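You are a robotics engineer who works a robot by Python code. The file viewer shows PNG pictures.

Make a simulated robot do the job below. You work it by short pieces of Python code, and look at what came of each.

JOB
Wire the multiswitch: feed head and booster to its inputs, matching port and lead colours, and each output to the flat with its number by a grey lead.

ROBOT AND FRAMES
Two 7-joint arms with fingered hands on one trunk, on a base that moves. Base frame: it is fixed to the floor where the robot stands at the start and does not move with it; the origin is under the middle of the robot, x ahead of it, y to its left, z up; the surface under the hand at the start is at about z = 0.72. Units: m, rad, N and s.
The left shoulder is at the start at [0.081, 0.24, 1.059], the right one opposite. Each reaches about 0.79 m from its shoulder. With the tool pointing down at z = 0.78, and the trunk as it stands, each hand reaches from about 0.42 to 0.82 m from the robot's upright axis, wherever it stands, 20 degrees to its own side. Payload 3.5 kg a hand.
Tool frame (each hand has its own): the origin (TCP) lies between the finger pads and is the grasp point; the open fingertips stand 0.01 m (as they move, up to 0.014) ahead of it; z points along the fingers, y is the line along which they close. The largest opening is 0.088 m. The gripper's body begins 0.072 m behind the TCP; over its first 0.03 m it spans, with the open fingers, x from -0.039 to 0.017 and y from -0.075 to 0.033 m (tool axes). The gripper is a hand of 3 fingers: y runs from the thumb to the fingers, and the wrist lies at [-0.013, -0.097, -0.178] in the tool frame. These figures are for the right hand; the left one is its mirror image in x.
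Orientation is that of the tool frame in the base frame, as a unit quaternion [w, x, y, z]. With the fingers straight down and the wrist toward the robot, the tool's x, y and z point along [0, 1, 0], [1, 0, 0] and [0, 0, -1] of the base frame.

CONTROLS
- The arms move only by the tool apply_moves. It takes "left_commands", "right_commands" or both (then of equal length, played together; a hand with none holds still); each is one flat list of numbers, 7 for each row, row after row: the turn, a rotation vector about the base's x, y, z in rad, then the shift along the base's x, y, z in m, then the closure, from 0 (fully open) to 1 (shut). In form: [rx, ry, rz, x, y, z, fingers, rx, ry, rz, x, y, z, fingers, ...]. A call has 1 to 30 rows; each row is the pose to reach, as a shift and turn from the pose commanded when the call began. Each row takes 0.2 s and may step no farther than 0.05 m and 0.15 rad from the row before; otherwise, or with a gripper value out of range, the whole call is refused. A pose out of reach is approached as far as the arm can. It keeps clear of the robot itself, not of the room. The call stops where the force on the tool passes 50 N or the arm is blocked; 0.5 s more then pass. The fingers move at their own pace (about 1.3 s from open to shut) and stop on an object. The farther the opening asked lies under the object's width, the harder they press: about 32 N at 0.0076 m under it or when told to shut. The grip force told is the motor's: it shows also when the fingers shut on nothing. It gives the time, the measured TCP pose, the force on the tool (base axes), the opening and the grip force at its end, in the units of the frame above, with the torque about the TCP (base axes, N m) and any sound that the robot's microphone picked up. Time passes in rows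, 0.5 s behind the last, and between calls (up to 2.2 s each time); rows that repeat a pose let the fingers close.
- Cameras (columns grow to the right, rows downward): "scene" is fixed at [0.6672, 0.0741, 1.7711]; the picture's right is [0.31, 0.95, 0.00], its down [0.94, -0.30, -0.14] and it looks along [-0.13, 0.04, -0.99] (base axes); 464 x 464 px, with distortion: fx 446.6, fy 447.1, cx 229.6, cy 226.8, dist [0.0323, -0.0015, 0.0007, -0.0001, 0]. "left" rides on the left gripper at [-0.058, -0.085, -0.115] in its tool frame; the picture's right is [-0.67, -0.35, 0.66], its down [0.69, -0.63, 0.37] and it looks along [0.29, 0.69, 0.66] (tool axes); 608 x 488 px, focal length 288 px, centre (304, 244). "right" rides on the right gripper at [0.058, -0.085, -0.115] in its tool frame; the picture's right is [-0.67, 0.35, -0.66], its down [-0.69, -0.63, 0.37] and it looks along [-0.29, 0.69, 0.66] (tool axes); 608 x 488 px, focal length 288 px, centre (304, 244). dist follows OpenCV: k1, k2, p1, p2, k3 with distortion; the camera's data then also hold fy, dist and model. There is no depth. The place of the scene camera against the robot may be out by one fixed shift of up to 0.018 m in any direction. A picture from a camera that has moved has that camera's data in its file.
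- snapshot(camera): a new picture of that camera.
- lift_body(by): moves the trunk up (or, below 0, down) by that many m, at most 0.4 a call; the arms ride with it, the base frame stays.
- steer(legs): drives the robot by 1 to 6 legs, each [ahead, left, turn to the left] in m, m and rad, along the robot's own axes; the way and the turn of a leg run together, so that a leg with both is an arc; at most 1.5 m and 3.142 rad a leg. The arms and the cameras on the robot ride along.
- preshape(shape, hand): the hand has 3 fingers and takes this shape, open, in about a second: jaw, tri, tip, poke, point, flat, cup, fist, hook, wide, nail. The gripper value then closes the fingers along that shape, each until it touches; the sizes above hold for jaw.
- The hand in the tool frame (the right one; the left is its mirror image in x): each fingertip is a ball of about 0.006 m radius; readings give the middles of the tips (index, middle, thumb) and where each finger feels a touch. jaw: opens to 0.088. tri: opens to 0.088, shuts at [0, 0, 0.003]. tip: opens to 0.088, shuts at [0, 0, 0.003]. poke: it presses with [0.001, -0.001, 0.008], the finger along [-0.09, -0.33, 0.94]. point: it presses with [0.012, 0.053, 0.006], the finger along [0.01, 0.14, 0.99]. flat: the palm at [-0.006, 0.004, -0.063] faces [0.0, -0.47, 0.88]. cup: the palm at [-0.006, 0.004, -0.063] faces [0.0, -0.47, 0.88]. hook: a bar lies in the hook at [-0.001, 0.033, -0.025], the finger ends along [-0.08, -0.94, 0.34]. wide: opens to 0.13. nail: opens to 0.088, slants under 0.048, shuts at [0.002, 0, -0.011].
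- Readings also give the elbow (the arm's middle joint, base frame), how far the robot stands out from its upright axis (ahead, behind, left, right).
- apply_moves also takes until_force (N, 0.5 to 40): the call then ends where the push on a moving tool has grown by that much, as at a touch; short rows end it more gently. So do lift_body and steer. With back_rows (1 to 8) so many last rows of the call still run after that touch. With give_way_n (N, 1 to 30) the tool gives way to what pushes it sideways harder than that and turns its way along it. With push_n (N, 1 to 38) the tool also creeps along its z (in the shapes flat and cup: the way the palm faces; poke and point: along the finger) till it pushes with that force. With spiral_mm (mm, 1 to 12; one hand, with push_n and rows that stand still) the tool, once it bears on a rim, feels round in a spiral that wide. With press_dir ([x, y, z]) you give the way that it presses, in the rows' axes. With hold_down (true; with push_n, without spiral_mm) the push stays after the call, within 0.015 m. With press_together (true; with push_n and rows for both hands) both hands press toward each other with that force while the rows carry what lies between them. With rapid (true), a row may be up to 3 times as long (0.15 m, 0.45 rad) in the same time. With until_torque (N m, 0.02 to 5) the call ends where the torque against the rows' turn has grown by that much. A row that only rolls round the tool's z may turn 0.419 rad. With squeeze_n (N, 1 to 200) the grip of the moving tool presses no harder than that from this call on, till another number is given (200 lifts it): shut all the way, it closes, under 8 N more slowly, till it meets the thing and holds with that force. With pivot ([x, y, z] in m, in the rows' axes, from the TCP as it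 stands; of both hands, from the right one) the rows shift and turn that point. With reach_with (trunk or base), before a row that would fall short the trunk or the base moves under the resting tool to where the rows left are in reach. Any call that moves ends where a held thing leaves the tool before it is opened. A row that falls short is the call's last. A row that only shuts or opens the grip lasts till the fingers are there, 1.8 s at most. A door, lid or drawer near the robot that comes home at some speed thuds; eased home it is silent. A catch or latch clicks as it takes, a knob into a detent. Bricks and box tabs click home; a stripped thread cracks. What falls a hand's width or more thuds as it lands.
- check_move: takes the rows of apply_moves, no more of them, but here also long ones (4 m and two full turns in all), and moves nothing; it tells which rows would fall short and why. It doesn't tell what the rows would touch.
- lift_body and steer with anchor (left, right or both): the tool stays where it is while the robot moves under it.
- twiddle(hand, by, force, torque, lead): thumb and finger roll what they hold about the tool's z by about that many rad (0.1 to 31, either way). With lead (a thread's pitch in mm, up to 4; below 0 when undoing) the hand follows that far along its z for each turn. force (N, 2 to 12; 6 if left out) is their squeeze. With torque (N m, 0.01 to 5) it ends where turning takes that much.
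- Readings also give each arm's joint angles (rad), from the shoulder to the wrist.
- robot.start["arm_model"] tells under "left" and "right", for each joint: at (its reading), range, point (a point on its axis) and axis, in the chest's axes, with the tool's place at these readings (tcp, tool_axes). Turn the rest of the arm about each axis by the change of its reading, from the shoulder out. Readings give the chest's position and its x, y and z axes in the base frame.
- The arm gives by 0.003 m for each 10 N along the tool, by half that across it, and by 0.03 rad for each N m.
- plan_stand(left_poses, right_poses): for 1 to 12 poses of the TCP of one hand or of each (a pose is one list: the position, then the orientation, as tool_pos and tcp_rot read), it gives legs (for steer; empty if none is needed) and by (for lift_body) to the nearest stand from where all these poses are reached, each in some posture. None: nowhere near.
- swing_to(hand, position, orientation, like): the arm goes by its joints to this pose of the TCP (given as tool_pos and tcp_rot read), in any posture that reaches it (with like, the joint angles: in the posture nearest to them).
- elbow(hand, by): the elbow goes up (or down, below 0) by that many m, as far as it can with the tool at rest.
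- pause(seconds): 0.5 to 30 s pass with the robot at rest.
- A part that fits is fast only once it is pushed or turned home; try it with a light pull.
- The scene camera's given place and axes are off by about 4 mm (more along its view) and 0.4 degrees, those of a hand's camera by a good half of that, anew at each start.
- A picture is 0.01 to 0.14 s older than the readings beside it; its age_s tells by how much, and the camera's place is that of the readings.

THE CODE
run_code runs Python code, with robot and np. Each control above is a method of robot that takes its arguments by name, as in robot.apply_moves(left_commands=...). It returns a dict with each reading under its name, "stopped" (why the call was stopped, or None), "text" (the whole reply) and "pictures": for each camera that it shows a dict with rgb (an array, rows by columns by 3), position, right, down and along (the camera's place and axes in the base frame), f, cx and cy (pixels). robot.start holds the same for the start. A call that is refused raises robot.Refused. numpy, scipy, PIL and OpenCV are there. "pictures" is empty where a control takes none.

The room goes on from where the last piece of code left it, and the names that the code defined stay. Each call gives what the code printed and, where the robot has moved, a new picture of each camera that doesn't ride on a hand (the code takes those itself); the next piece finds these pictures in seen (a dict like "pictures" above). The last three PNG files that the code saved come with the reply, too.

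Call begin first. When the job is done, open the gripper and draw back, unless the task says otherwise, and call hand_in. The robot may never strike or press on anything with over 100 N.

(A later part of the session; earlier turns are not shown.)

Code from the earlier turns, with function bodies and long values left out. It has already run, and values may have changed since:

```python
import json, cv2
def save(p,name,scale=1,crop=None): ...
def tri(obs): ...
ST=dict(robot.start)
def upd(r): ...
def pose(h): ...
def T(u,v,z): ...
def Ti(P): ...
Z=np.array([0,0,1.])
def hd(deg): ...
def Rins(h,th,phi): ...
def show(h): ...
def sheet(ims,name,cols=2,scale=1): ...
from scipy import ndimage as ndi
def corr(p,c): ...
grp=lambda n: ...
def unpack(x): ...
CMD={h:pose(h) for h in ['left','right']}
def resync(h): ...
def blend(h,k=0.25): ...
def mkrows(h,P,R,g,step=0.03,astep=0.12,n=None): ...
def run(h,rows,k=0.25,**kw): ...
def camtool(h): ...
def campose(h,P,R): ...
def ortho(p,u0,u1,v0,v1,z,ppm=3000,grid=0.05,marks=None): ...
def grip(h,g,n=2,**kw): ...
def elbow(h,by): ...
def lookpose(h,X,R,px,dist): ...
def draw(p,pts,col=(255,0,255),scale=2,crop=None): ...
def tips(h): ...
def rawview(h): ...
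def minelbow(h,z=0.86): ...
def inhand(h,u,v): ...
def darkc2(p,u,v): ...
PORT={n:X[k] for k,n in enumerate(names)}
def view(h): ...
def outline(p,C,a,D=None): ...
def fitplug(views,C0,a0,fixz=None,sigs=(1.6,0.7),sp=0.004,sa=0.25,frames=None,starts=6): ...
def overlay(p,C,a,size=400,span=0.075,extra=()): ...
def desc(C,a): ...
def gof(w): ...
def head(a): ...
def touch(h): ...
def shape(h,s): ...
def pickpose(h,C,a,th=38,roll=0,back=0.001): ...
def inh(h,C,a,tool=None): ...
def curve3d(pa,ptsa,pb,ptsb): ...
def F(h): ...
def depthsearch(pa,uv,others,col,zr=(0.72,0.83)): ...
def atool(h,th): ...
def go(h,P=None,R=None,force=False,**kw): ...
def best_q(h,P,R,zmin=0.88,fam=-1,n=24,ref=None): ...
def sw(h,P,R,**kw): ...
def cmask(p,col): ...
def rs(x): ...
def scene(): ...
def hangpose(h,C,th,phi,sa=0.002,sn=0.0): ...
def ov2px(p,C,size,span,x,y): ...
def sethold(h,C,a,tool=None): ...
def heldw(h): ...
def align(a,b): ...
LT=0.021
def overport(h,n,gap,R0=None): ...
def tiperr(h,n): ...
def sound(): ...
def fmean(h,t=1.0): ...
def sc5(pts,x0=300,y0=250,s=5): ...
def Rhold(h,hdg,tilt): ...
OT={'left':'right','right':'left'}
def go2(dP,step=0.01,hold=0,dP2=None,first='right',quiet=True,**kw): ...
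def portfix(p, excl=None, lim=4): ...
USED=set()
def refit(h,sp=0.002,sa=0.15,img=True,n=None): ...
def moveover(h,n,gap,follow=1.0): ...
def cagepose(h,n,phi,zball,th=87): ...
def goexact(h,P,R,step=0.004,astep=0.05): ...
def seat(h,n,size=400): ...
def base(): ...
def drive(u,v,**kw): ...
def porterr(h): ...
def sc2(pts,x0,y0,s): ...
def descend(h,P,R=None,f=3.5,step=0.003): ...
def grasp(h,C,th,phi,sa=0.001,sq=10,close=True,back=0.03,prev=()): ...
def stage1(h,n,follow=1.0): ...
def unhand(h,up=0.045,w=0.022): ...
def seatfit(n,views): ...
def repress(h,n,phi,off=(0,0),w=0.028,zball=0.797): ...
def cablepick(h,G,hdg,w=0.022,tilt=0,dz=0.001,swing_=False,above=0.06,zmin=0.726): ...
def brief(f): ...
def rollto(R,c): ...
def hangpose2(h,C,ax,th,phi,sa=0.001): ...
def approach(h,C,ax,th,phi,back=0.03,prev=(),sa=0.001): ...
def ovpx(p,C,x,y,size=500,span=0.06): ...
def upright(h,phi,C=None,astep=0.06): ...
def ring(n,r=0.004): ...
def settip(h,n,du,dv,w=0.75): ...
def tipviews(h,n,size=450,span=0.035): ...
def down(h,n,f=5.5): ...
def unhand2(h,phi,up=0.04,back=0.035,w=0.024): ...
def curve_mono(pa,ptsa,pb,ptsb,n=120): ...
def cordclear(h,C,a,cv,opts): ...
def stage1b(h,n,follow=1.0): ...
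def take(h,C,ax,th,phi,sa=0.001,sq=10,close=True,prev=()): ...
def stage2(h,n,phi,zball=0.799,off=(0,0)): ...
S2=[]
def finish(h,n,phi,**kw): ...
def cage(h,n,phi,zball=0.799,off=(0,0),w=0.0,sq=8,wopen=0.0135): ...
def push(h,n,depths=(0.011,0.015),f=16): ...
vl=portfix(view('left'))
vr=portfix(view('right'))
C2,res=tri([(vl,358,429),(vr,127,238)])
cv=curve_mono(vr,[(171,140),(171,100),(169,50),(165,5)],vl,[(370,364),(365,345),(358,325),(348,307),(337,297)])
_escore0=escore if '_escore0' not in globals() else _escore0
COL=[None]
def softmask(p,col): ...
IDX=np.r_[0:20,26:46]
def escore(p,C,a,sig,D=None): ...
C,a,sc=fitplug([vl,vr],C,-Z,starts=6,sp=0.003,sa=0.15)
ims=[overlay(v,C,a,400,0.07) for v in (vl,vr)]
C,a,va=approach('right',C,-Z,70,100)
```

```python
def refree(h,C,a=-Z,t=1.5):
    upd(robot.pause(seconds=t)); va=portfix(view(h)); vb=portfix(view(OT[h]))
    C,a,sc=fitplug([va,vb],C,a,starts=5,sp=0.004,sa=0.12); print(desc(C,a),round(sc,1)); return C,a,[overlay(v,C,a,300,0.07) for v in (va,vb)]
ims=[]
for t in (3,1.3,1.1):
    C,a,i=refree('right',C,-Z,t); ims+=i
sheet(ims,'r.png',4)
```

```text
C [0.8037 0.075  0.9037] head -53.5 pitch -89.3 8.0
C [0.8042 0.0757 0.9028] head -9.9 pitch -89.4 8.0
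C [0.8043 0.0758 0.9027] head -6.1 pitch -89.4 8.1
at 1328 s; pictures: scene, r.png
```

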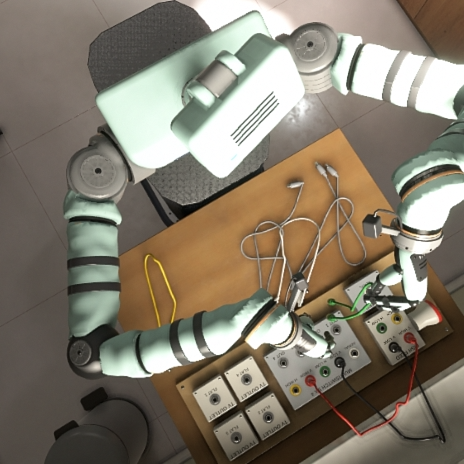

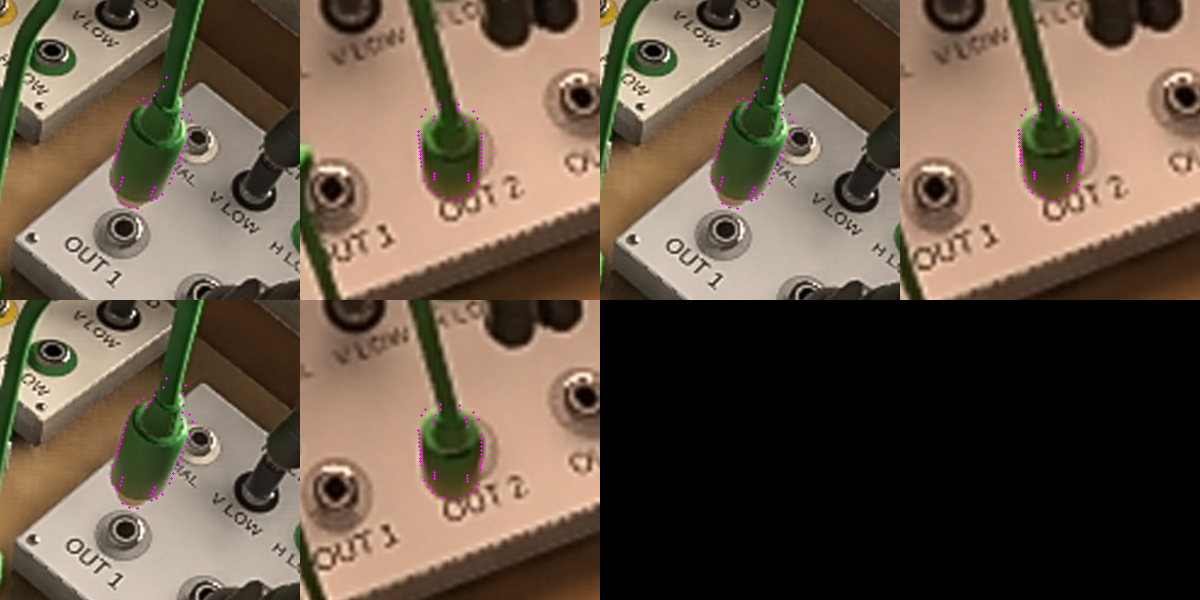

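```python
C=take('right',C,-Z,70,100); show('right')
```

```text
C [0.8039 0.0757 0.9023] head -66.8 pitch -89.6 7.9 inhand c [-0.9 -0.1  3.5] th 69.5 yaw 0.3
w 0.0067 gf 9.7 [[0.0067, 0.0059, 0.0032], [-0.0033, 0.006, 0.0062], [-0.0002, -0.006, 0.002]] [[0.0073, 0.0084, 0.0037], [-0.0071, 0.0083, 0.0028], [0.0001, -0.0099, 0.0019]]
inhand c [0.9 0.7 4.8] th 71.6 yaw -4.9 6.6 6 3
right T [0.8043 0.0739 0.9096] F [-0.5  0.4 -0.1] w 0.0067 gf 9.7 q [ 1.86  0.86 -0.99  1.83  1.65 -1.57  1.81] el [ 0.64 -0.28  1.  ] stop None
at 1334 s; pictures: scene, r.png
```

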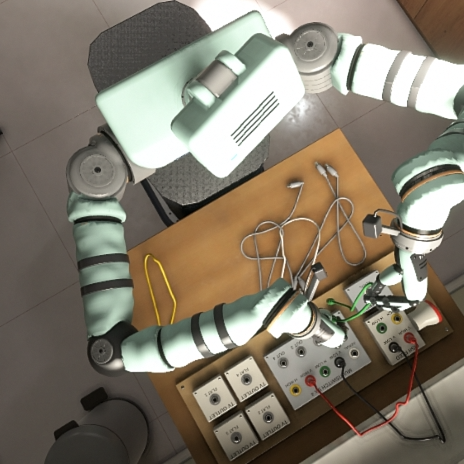

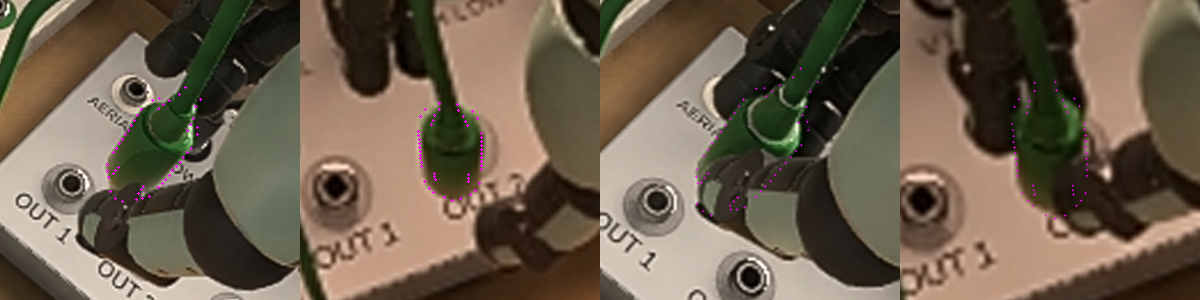

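```python
def carry(h,n,off,RH=None,gap=0.04,phi=None):
    o=OT[h]
    if phi is not None: upright(h,phi)
    Cw=heldw(h)[0]
    go(o,Cw+T(*off),RH,step=0.008,astep=0.05,quiet=True)
    d=PORT[n]+(0.021+gap)*Z-Cw; dh=d-d[2]*Z
    if d[2]>0: go2(d[2]*Z,step=0.012,first=h)
    go2(dh,step=0.012,first=h)
    if d[2]<0: go2(d[2]*Z,step=0.012,first=h,hold=2)
    show(h); print(ST[h+'_fingertips'],touch(h))
    ims=refit(h,sp=0.0015,sa=0.1,n=n); sheet(ims,'r.png',2); sheet([view('left'),view('right')],'h.png')
carry('right','hl',(-0.04,0.08,0.16),Rins('left',55,-80),phi=98)
```

```text
right T [0.9186 0.0239 0.8271] F [-0.7  0.2 -0.5] w 0.0052 gf 9.9 q [ 1.66  0.8  -0.97  1.51  1.34 -1.29  1.44] el [ 0.64 -0.28  0.94] stop None
[[0.0078, 0.0076, 0.0044], [-0.0072, 0.0064, 0.0025], [-0.0007, -0.0111, 0.0025]] [[0.0045, 0.0048, 0.003], [-0.0041, 0.0052, 0.0044], [0.0004, -0.0063, 0.0031]]
inhand c [0.5 0.2 5.2] th 73.6 yaw -2.5 6.1 8 9
at 1343 s; pictures: scene, r.png, h.png
```

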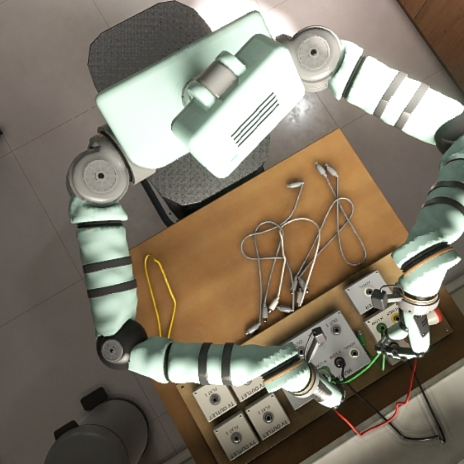

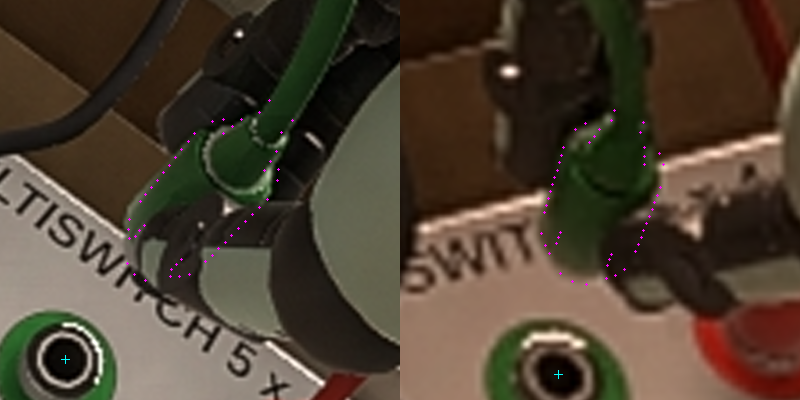

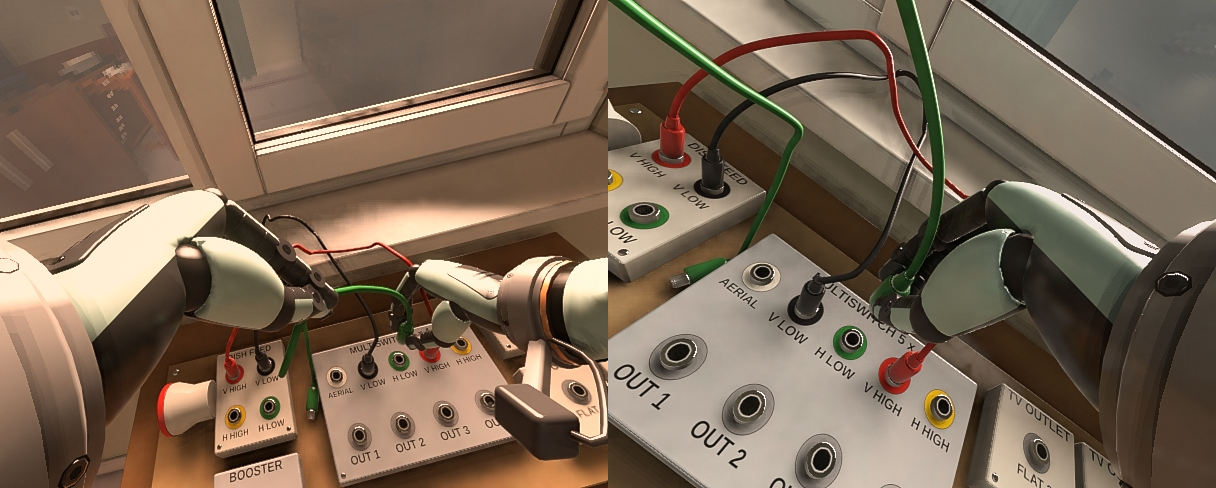

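```python
e=stage1b('right','hl'); print(ST['right_fingertips']); sheet([view('left'),view('right')],'h.png')
```

```text
tip (array([1.2, 0.1, 6.1]), 0.1)
inhand c [0.5 0.5 4.9] th 73.8 yaw -3.0 6.2 7 7
hover [1.3 0.  6.3] 0.6
right T [0.916  0.0259 0.7838] F [ 1.7 -0.8  1.5] w 0.0057 gf 9.8 q [ 1.62  0.76 -1.    1.47  1.31 -1.28  1.42] el [ 0.64 -0.27  0.92] stop stopped in row 11 (right hand): the force on the tool changed by as much as was asked; the commanded pose now lies on the row's line, as far along as the tool got
down [-1.8  0.1 -3. ] []
[-0.5 -0.9  0.8]
[[0.0073, 0.0081, 0.0032], [-0.0076, 0.0078, 0.0036], [-0.0004, -0.0093, 0.0014]]
at 1350 s; pictures: scene, r.png, h.png
```

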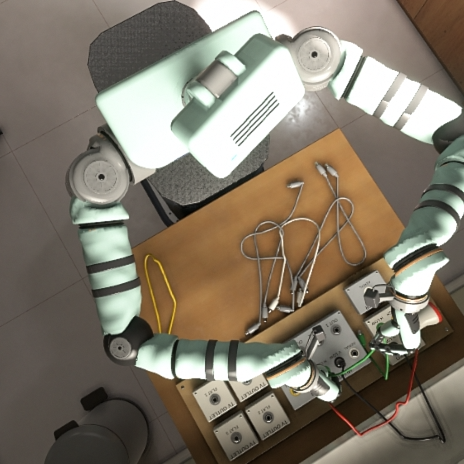

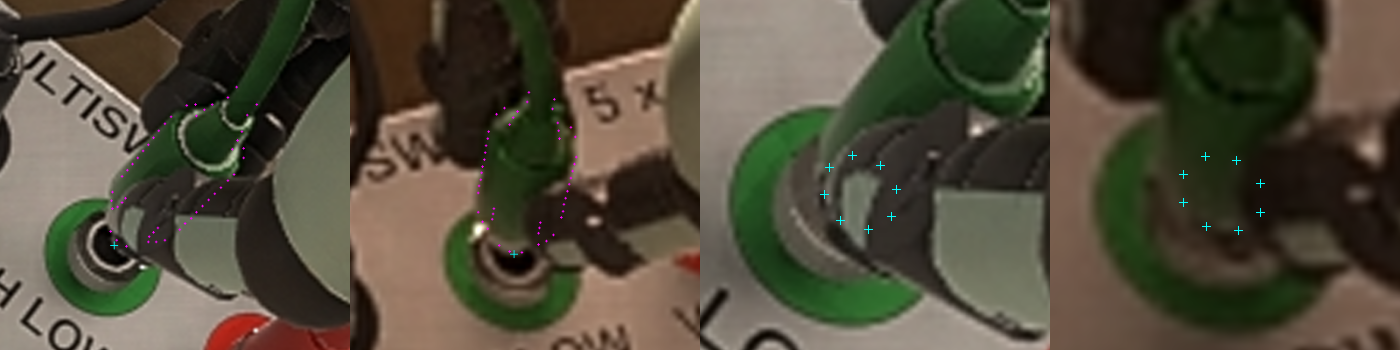

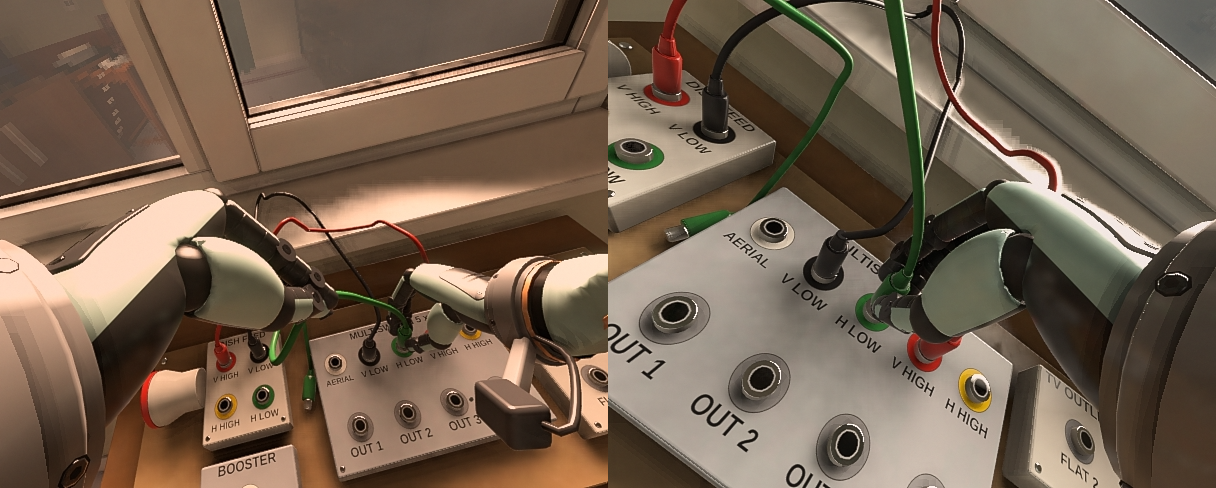

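```python
def cage(h,n,phi,zball=0.7985,off=(0,0),sq=8,wopen=0.0135,th=87):
    grip(h,gof(wopen),n=3); v0=view(h)
    P,R=cagepose(h,n,phi,zball,th); P=P+T(off[0],off[1],0)
    for it in range(3):
        goexact(h,P,R)
        if np.linalg.norm(pose(h)[0]-P)<0.0013: break
    v1=view(h); print('at',np.round(Ti(pose(h)[0]-P)*1000,1))
    grip(h,1.0,n=4,squeeze_n=sq); print('cage',ST[h+'_gripper_width'],ST[h+'_finger_force'],touch(h),ST[h+'_fingertips'],F(h)); v2=view(h)
    S2[:]=[overlay(v,PORT[n]+0.018*Z,-Z,300,0.07) for v in (v0,v1,v2,view(OT[h]))]+tipviews(h,n,300)
    sheet(S2,'r.png',4)
go('left',CMD['left'][0]-0.007*Z,step=0.004,quiet=True)
cage('right','hl',98)
```

```text
at [ 0.2 -0.1  0.5]
cage 0.0001 7.7 [[0.0025, 0.0046, 0.0045], [-0.0027, 0.0043, 0.0007], [0.0003, 0.0023, 0.0031]] [[0.0069, 0.0025, 0.0036], [-0.0081, 0.0011, 0.0022], [0.0003, -0.0017, 0.0023]] [-1.2 -0.8  0.9]
at 1357 s; pictures: scene, r.png
```

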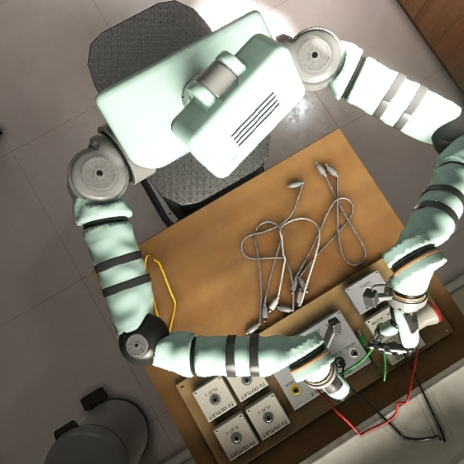

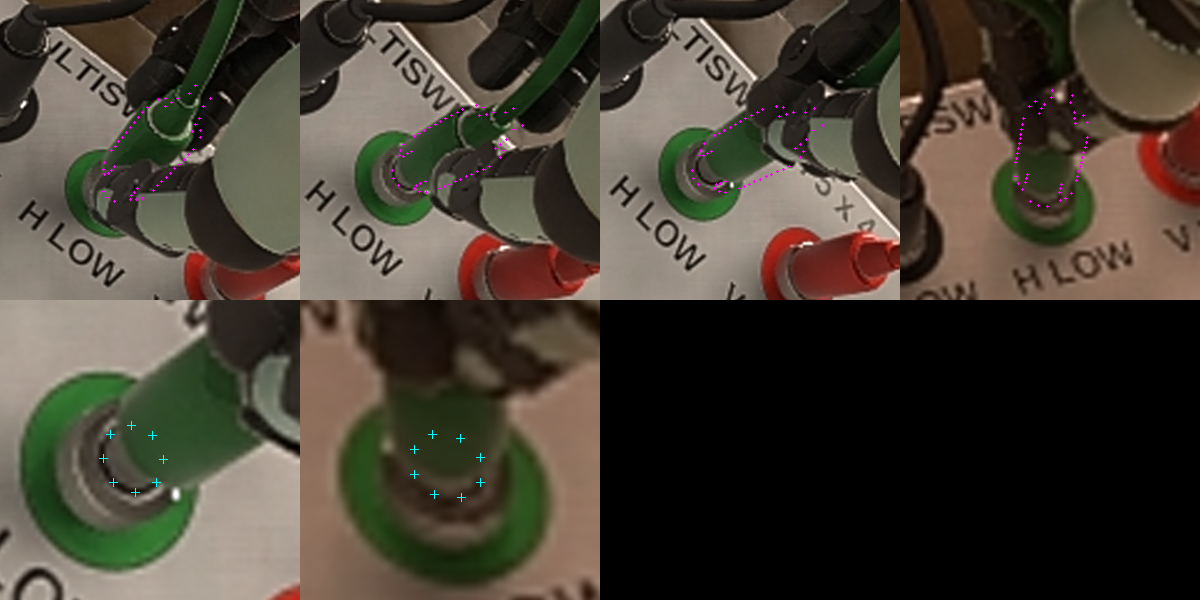

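```python
grip('right',gof(0.009),n=3); v0=view('right')
grip('right',gof(0.002),n=4,squeeze_n=8); print(ST['right_gripper_width'],ST['right_finger_force'],touch('right'),ST['right_fingertips'],F('right'))
sheet([overlay(v,PORT['hl']+0.018*Z,-Z,300,0.07) for v in (v0,view('right'))]+tipviews('right','hl',300),'r.png',4)
```

```text
0.001 0.1 [[0.004, 0.011, 0.0047], [-0.002, 0.012, 0.0047], -] [[0.0078, 0.0079, 0.0045], [-0.0076, 0.008, 0.0039], [-0.0001, -0.0076, 0.0029]] [ 0.3 -0.4  1.6]
at 1360 s; pictures: scene, r.png
```

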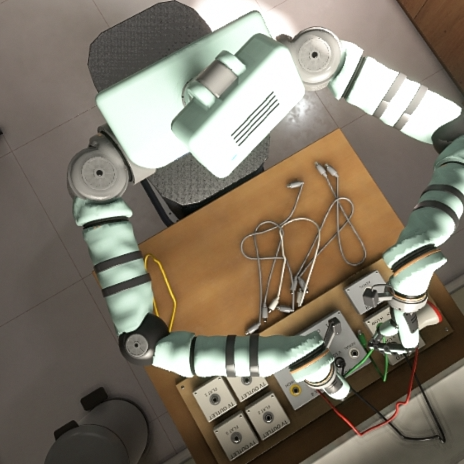

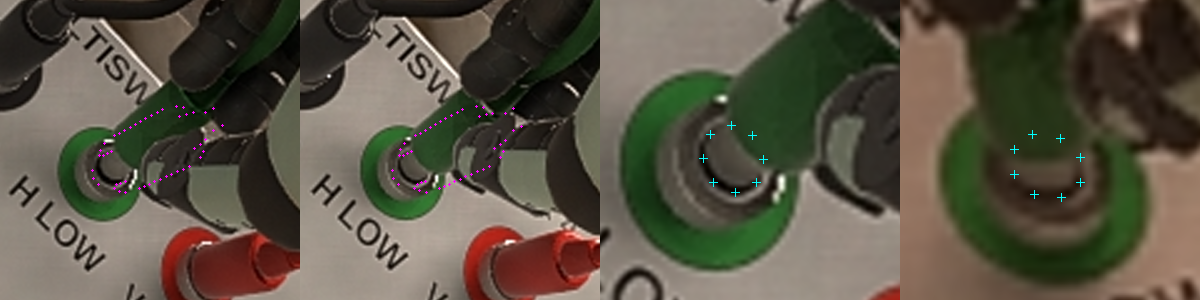

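```python
grip('right',1.0,n=4,squeeze_n=6); print(ST['right_gripper_width'],ST['right_finger_force'],touch('right'),ST['right_fingertips'],F('right'))
va=portfix(view('right')); vb=portfix(view('left'))
P,R=pose('right'); tip=PORT['hl']-0.003*Z; neck=P+R@np.array([0,0.006,0.003]); a=(tip-neck)/np.linalg.norm(tip-neck)
C,a,sc=fitplug([va,vb],tip-LT*a,a,starts=5,sp=0.002,sa=0.1); print(desc(C,a),np.round(Ti(C+LT*a-PORT['hl'])*1000,1),sc)
sheet([overlay(v,C,a,300,0.06) for v in (va,vb)]+tipviews('right','hl',300),'r.png',4)
```

```text
0.0 5.3 None [[0.0079, 0.0027, 0.0033], [-0.0074, 0.001, 0.0039], [0.0007, -0.003, 0.0026]] [-0.4 -0.5  2.1]
C [0.9219 0.0284 0.7789] head -174.5 pitch -85.8 [ 2.2  0.5 -3.3] 4.528119182113861
at 1362 s; pictures: scene, r.png
```

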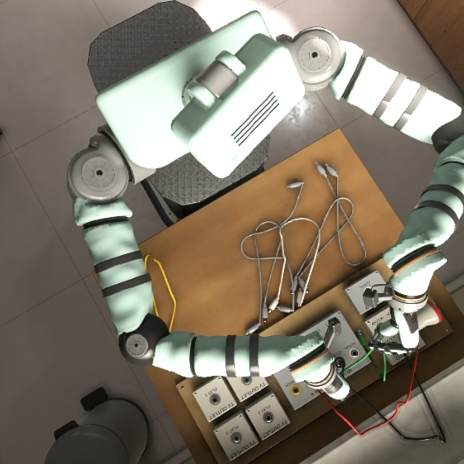

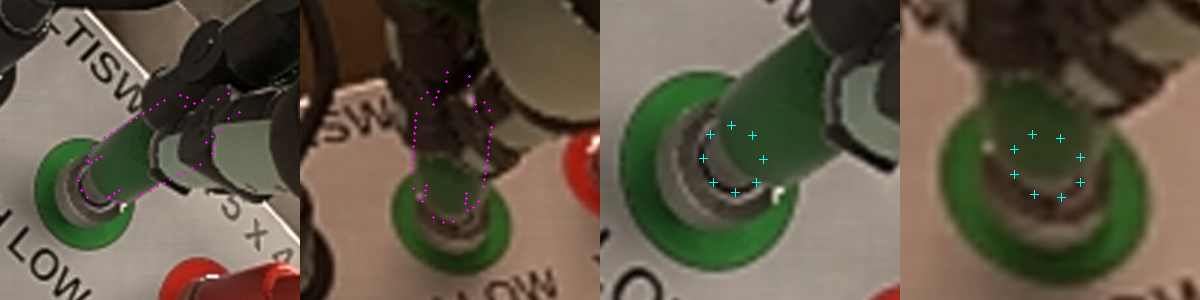

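```python
go('right',CMD['right'][0]-0.005*CMD['right'][1][:,1],step=0.001,quiet=True,k=0,hold=1); print(Ti(pose('right')[0]-PORT['hl']),touch('right'),ST['right_fingertips'],F('right'))
va=portfix(view('right')); vb=portfix(view('left'))
sheet([overlay(v,PORT['hl']+0.018*Z,-Z,300,0.06) for v in (va,vb)]+tipviews('right','hl',300),'r.png',4)
```

```text
[-0.0058 -0.0012  0.041 ] None [[0.009, 0.0011, 0.0024], [-0.008, -0.001, 0.0036], [0.0007, -0.003, 0.0026]] [-0.6 -0.2  1.5]
at 1363 s; pictures: scene, r.png
```

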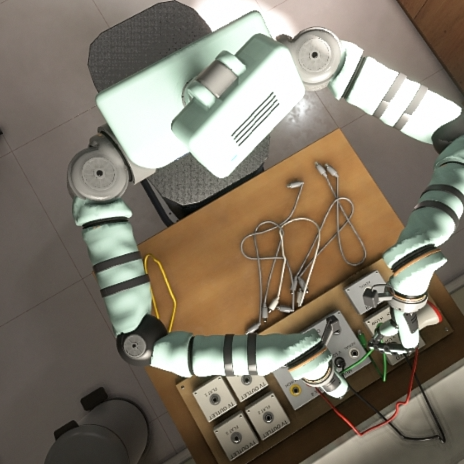

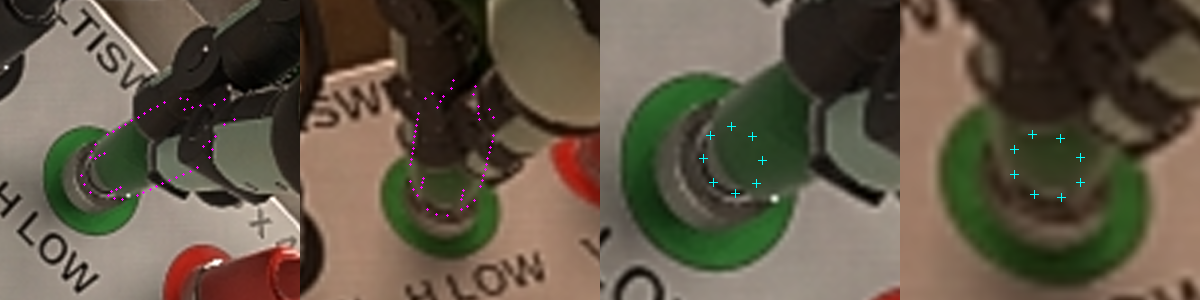

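```python
ok=push('right','hl',depths=(0.006,)); print(ST['right_fingertips'])
va=portfix(view('right')); vb=portfix(view('left'))
sheet([overlay(v,PORT['hl']+0.018*Z,-Z,300,0.06) for v in (va,vb)]+tipviews('right','hl',300),'r.png',4)
```

```text
push 3.3 z 0.7990 [-1.3 -0.   5.3] [] None 0.0 None
[[0.0078, 0.0013, 0.0033], [-0.0084, -0.0017, 0.0032], [-0.0001, -0.0029, 0.0027]]
at 1365 s; pictures: scene, r.png
```

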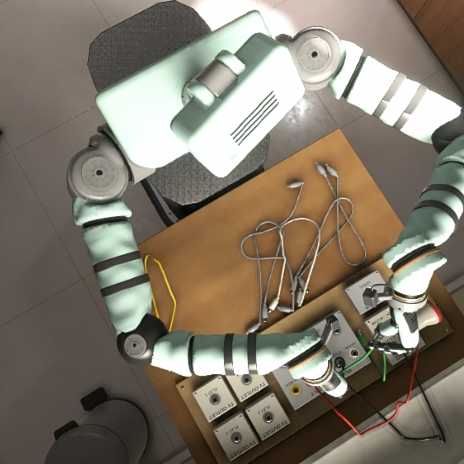

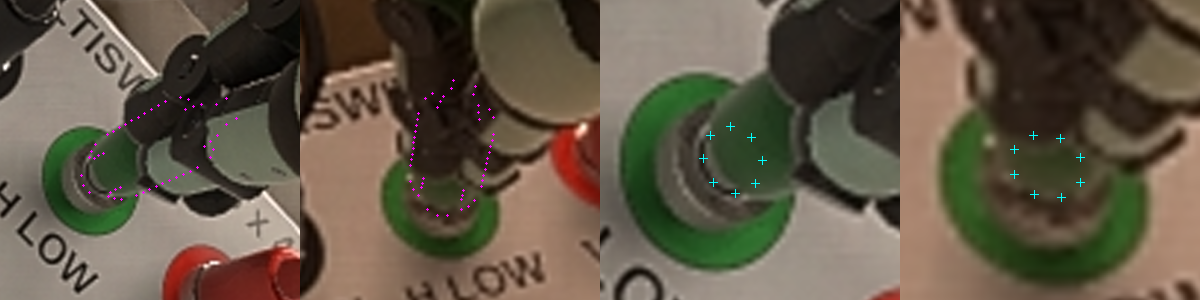

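```python
ok=push('right','hl',depths=(0.005,0.009),f=11); print(ST['right_fingertips'])
va=portfix(view('right')); vb=portfix(view('left'))
sheet([overlay(v,PORT['hl']+0.012*Z,-Z,300,0.06) for v in (va,vb)]+tipviews('right','hl',300),'r.png',4)
```

```text
push 3.2 z 0.7958 [-2.4 -0.7 11.2] [] None 0.0 None
push 5.7 z 0.7933 [-2.6  0.2 11.9] ['heard: snap'] None 0.0 None
[[0.0081, -0.0001, 0.0036], [-0.0075, -0.0034, 0.0031], [0.0004, -0.0031, 0.0038]]
at 1368 s; pictures: scene, r.png
```

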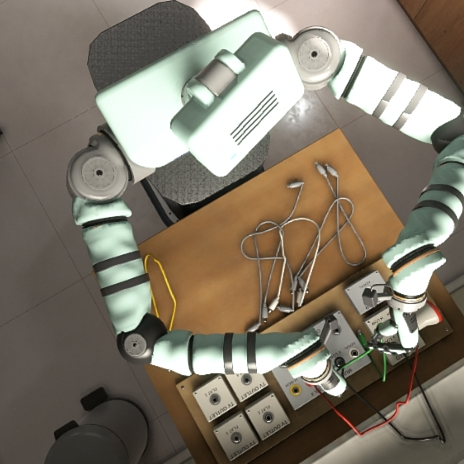

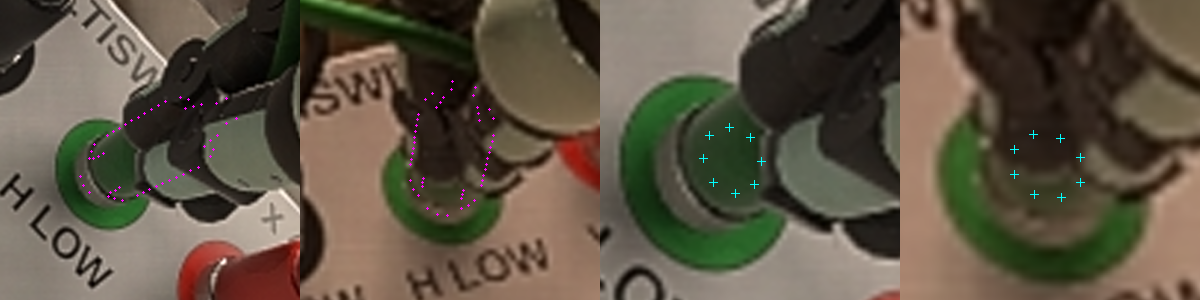

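```python
USED.add('hl')
go('right',CMD['right'][0]+0.0045*Z,step=0.0015,quiet=True,k=0); print(F('right'),Ti(pose('right')[0]),ST['right_fingertips'])
va=view('right'); vb=view('left')
sheet([overlay(v,PORT['hl']+0.045*Z,None,600,0.11) for v in (va,vb)],'r.png',2)
```

```text
[-2.3  1.2  2.5] [0.9109 0.0259 0.7941] [[0.0081, -0.0001, 0.0036], [-0.0075, -0.0034, 0.0031], [0.0004, -0.0031, 0.0038]]
at 1369 s; pictures: scene, r.png
```

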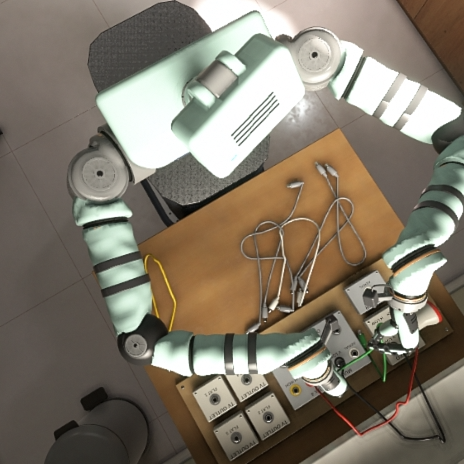

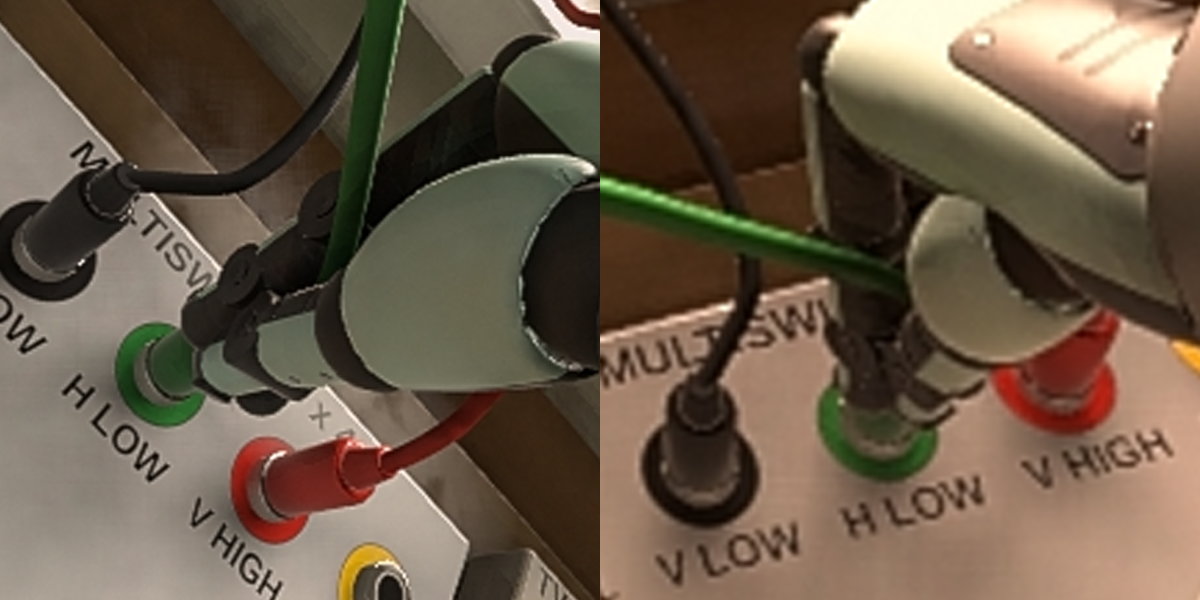

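```python
go('right',CMD['right'][0]-0.002*CMD['right'][1][:,1],step=0.001,quiet=True,k=0); print(F('right'))
for i in range(3):
    go('right',CMD['right'][0]+0.006*Z,step=0.0015,quiet=True,k=0); print(F('right'),Ti(pose('right')[0]),ST['right_fingertips'],touch('right'))
va=view('right'); vb=view('left')
sheet([overlay(v,PORT['hl']+0.035*Z,None,600,0.11) for v in (va,vb)],'r.png',2)
```

```text
[-0.4 -0.1  2.5]
[-0.4  0.7  0.4] [0.9105 0.0254 0.7969] [[0.0087, 0.0003, 0.0024], [-0.008, -0.0007, 0.0038], [0.0007, -0.0029, 0.0024]] None
[-0.   1.2 -1.5] [0.9103 0.0256 0.8034] [[0.009, 0.0019, 0.0027], [-0.0079, -0.0015, 0.0035], [-0.0002, -0.002, 0.0032]] None
[-0.1  0.3 -8.7] [0.9092 0.0252 0.8075] [[0.0078, 0.0004, 0.0037], [-0.0079, -0.0015, 0.0035], [0.0004, -0.0007, 0.0033]] None
at 1374 s; pictures: scene, r.png
```

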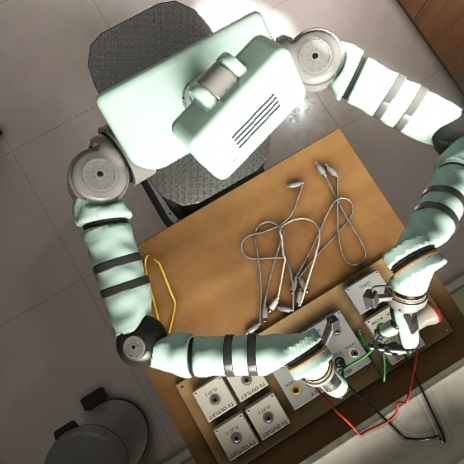

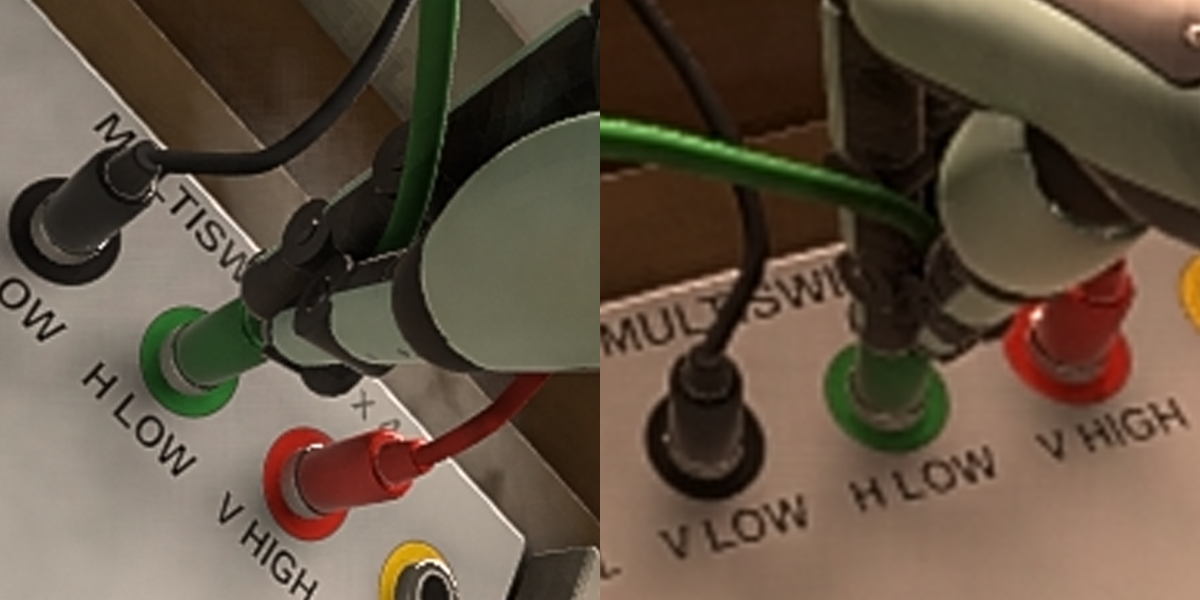

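```python
go('right',CMD['right'][0]-0.008*Z,step=0.002,quiet=True,k=0); print(F('right'))
y=CMD['right'][1][:,1]
go('right',CMD['right'][0]-0.004*y,g=gof(0.006),step=0.001,quiet=True,k=0,hold=2); print(F('right'),ST['right_fingertips'],touch('right'))
va=view('right'); vb=view('left')
sheet([overlay(v,PORT['hl']+0.035*Z,None,500,0.10) for v in (va,vb)],'r.png',2)
```

```text
[-1.4  1.6  4. ]
[0.8 0.3 1.6] [[0.0081, 0.0085, 0.0036], [-0.0065, 0.0091, 0.0025], [0.0004, -0.0102, 0.0033]] [-, [-0.0036, 0.0092, 0.0066], -]
at 1379 s; pictures: scene, r.png
```

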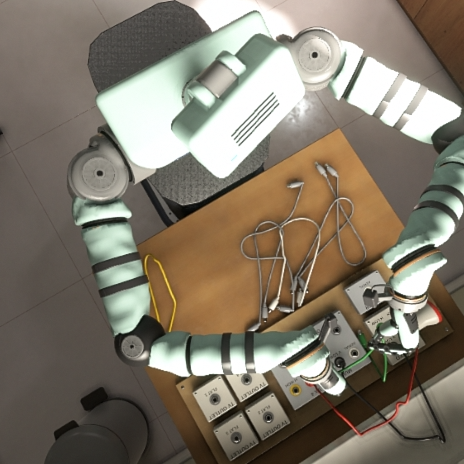

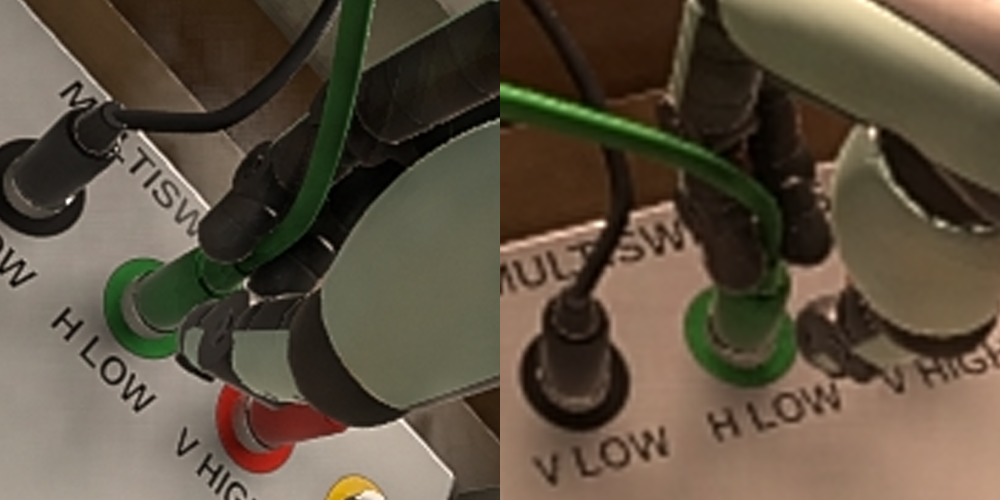

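```python
go('right',CMD['right'][0]+0.002*Z+0.003*y,g=gof(0.02),step=0.001,quiet=True,k=0,hold=2); print(F('right'),ST['right_fingertips'],touch('right'))
va=view('right')
go('right',CMD['right'][0]+0.02*Z+0.005*y,step=0.003,quiet=True,until_force=3); print(F('right'))
go('right',CMD['right'][0]+0.04*Z-0.02*hd(98)-0.02*y,step=0.008,quiet=True,until_force=3)
v1=portfix(view('right')); vb=portfix(view('left'))
ims=seatfit('hl',[v1,vb])
sheet([overlay(va,PORT['hl']+0.035*Z,None,400,0.10)]+ims,'r.png',3); sheet([vb,v1],'h.png')
```

```text
[ 0.6 -0.2  0.2] [[0.0068, 0.0168, 0.0042], [-0.0066, 0.0163, 0.0033], [0.0005, -0.0174, 0.0024]] None
[ 0.4  0.6 -0.1]
hl centre over socket [ 2.9  0.2 13.4] tilt 3.8 7.6
at 1385 s; pictures: scene, r.png, h.png
```

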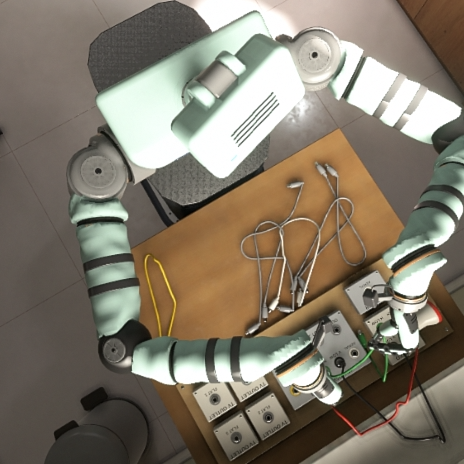

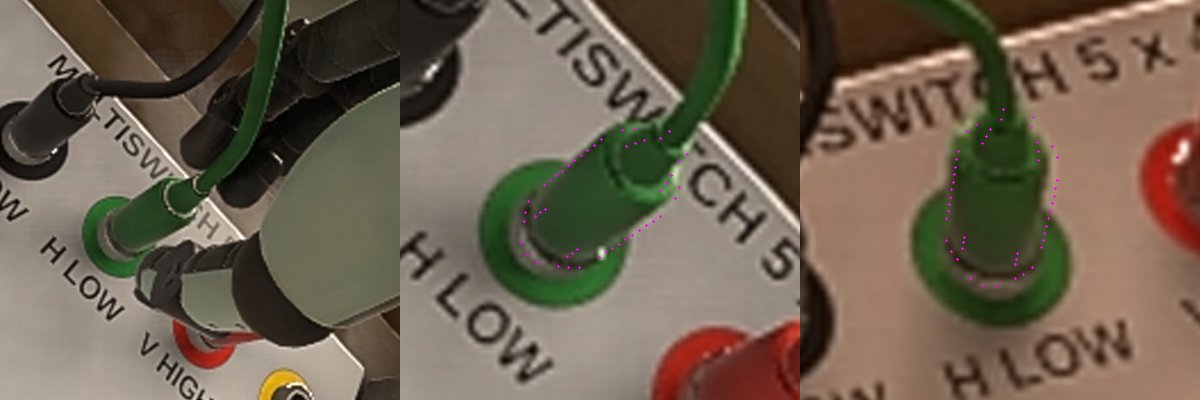

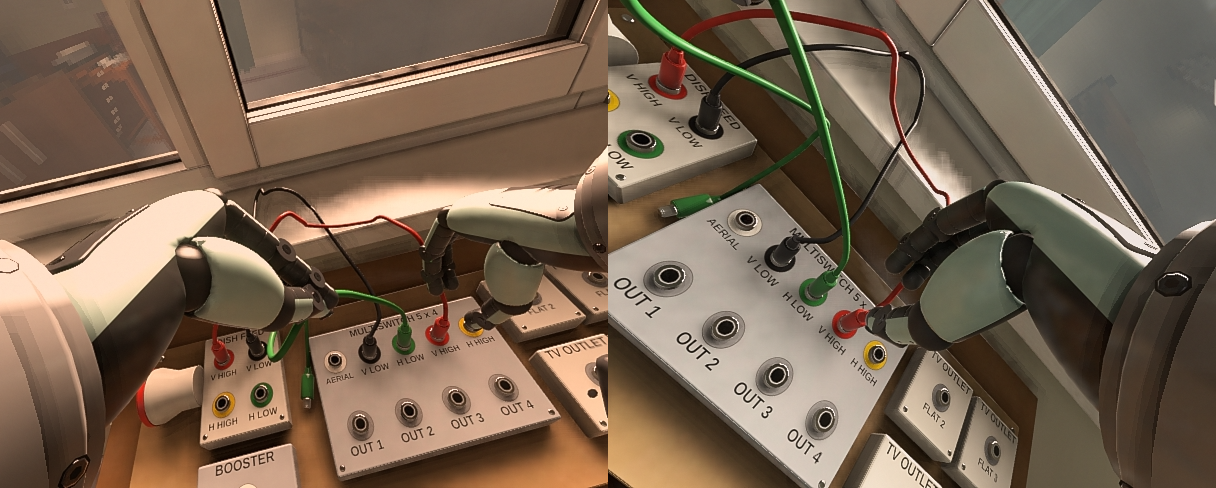

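```python
COL[0]=None
seatfit('hl',[v1,vb])
def cage(h,n,phi,zball=0.7985,off=(0,0),sq=8,wopen=0.0135,th=87,w=0.002):
    grip(h,gof(wopen),n=3); v0=view(h)
    P,R=cagepose(h,n,phi,zball,th); P=P+T(off[0],off[1],0)
    for it in range(3):
        goexact(h,P,R)
        if np.linalg.norm(pose(h)[0]-P)<0.0013: break
    v1=view(h); print('at',np.round(Ti(pose(h)[0]-P)*1000,1))
    grip(h,gof(w),n=4,squeeze_n=sq); print('cage',ST[h+'_gripper_width'],ST[h+'_finger_force'],touch(h),ST[h+'_fingertips'],F(h)); v2=view(h)
    S2[:]=[overlay(v,PORT[n]+0.018*Z,-Z,300,0.07) for v in (v0,v1,v2,view(OT[h]))]+tipviews(h,n,300)
    sheet(S2,'r.png',4)
def release(h,phi,unload=0.0045):
    go(h,CMD[h][0]+unload*Z,step=0.0015,quiet=True,k=0); unhand2(h,phi)
P,R=cagepose('right','hl',98,0.794); P=P+T(0.003,0,0)
go('right',P+0.04*Z-0.01*hd(98),R,g=gof(0.024),step=0.01,quiet=True)
go('right',P+0.008*Z,R,step=0.005,quiet=True)
cage('right','hl',98,zball=0.7935,off=(0.003,0))
```

```text
hl centre over socket [ 0.3  0.4 11.9] tilt 6.6 5.7
at [ 0.1 -0.5 -0.5]
cage 0.003 3.4 [[0.0032, 0.0037, 0.0034], [-0.003, 0.0015, 0.002], [0.0004, -0.0019, 0.0031]] [[0.007, 0.0059, 0.0034], [-0.0071, 0.0023, 0.0022], [-0.0001, -0.0064, 0.0019]] [-1.7  0.7 -0.3]
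at 1392 s; pictures: scene, r.png
```

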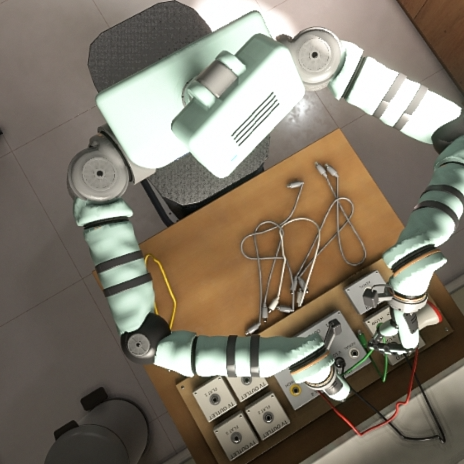

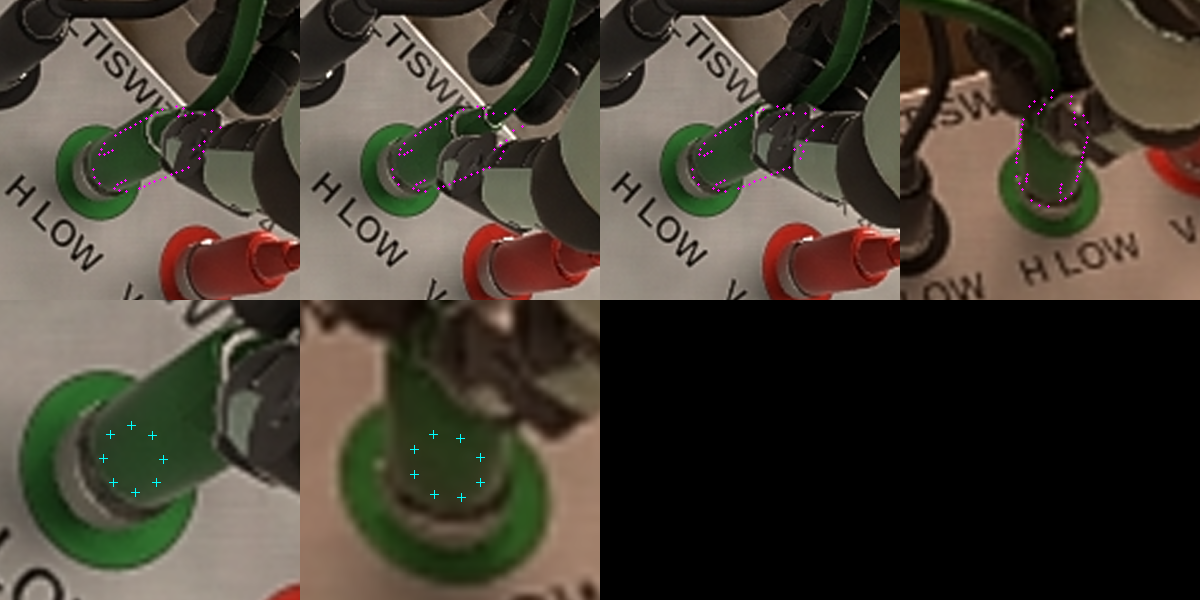

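```python
go('right',CMD['right'][0]+T(-0.002,0,0),step=0.001,quiet=True,k=0)
push('right','hl',depths=(0.005,0.008),f=13)
release('right',98)
v1=portfix(view('right')); vb=portfix(view('left')); ims=seatfit('hl',[v1,vb]); sheet(ims,'r.png',2)
go('right',T(0.84,-0.03,0.90),Rins('right',65,110),hold=2)
vr=view('right'); vl=view('left'); s=scene()
sheet([vl,vr],'h.png'); save(s,'s.png',4,(300,280,440,420))
```

```text
push 1.4 z 0.7958 [-0.2  0.5  7.7] [] None 0.0005 [[0.0027, 0.0033, 0.0048], [-0.0051, 0.0019, 0.0078], [0.0001, -0.0031, 0.0036]]
push 2.7 z 0.7945 [ 1.9 -1.7  8.9] [] None 0.0006 [[0.0034, 0.0032, 0.0041], [-0.0053, 0.0022, 0.0084], [0.0003, -0.0029, 0.0041]]
hl centre over socket [-0.6  0.4 11.8] tilt 4.4 5.5
right T [ 0.84   -0.0294  0.8994] F [-0.2  0.9 -1.4] w 0.0264 gf 0.1 q [ 1.6   1.06 -0.76  1.74  1.84 -1.4   1.21] el [ 0.6  -0.35  0.96] stop None
at 1401 s; pictures: scene, r.png, h.png, s.png
```

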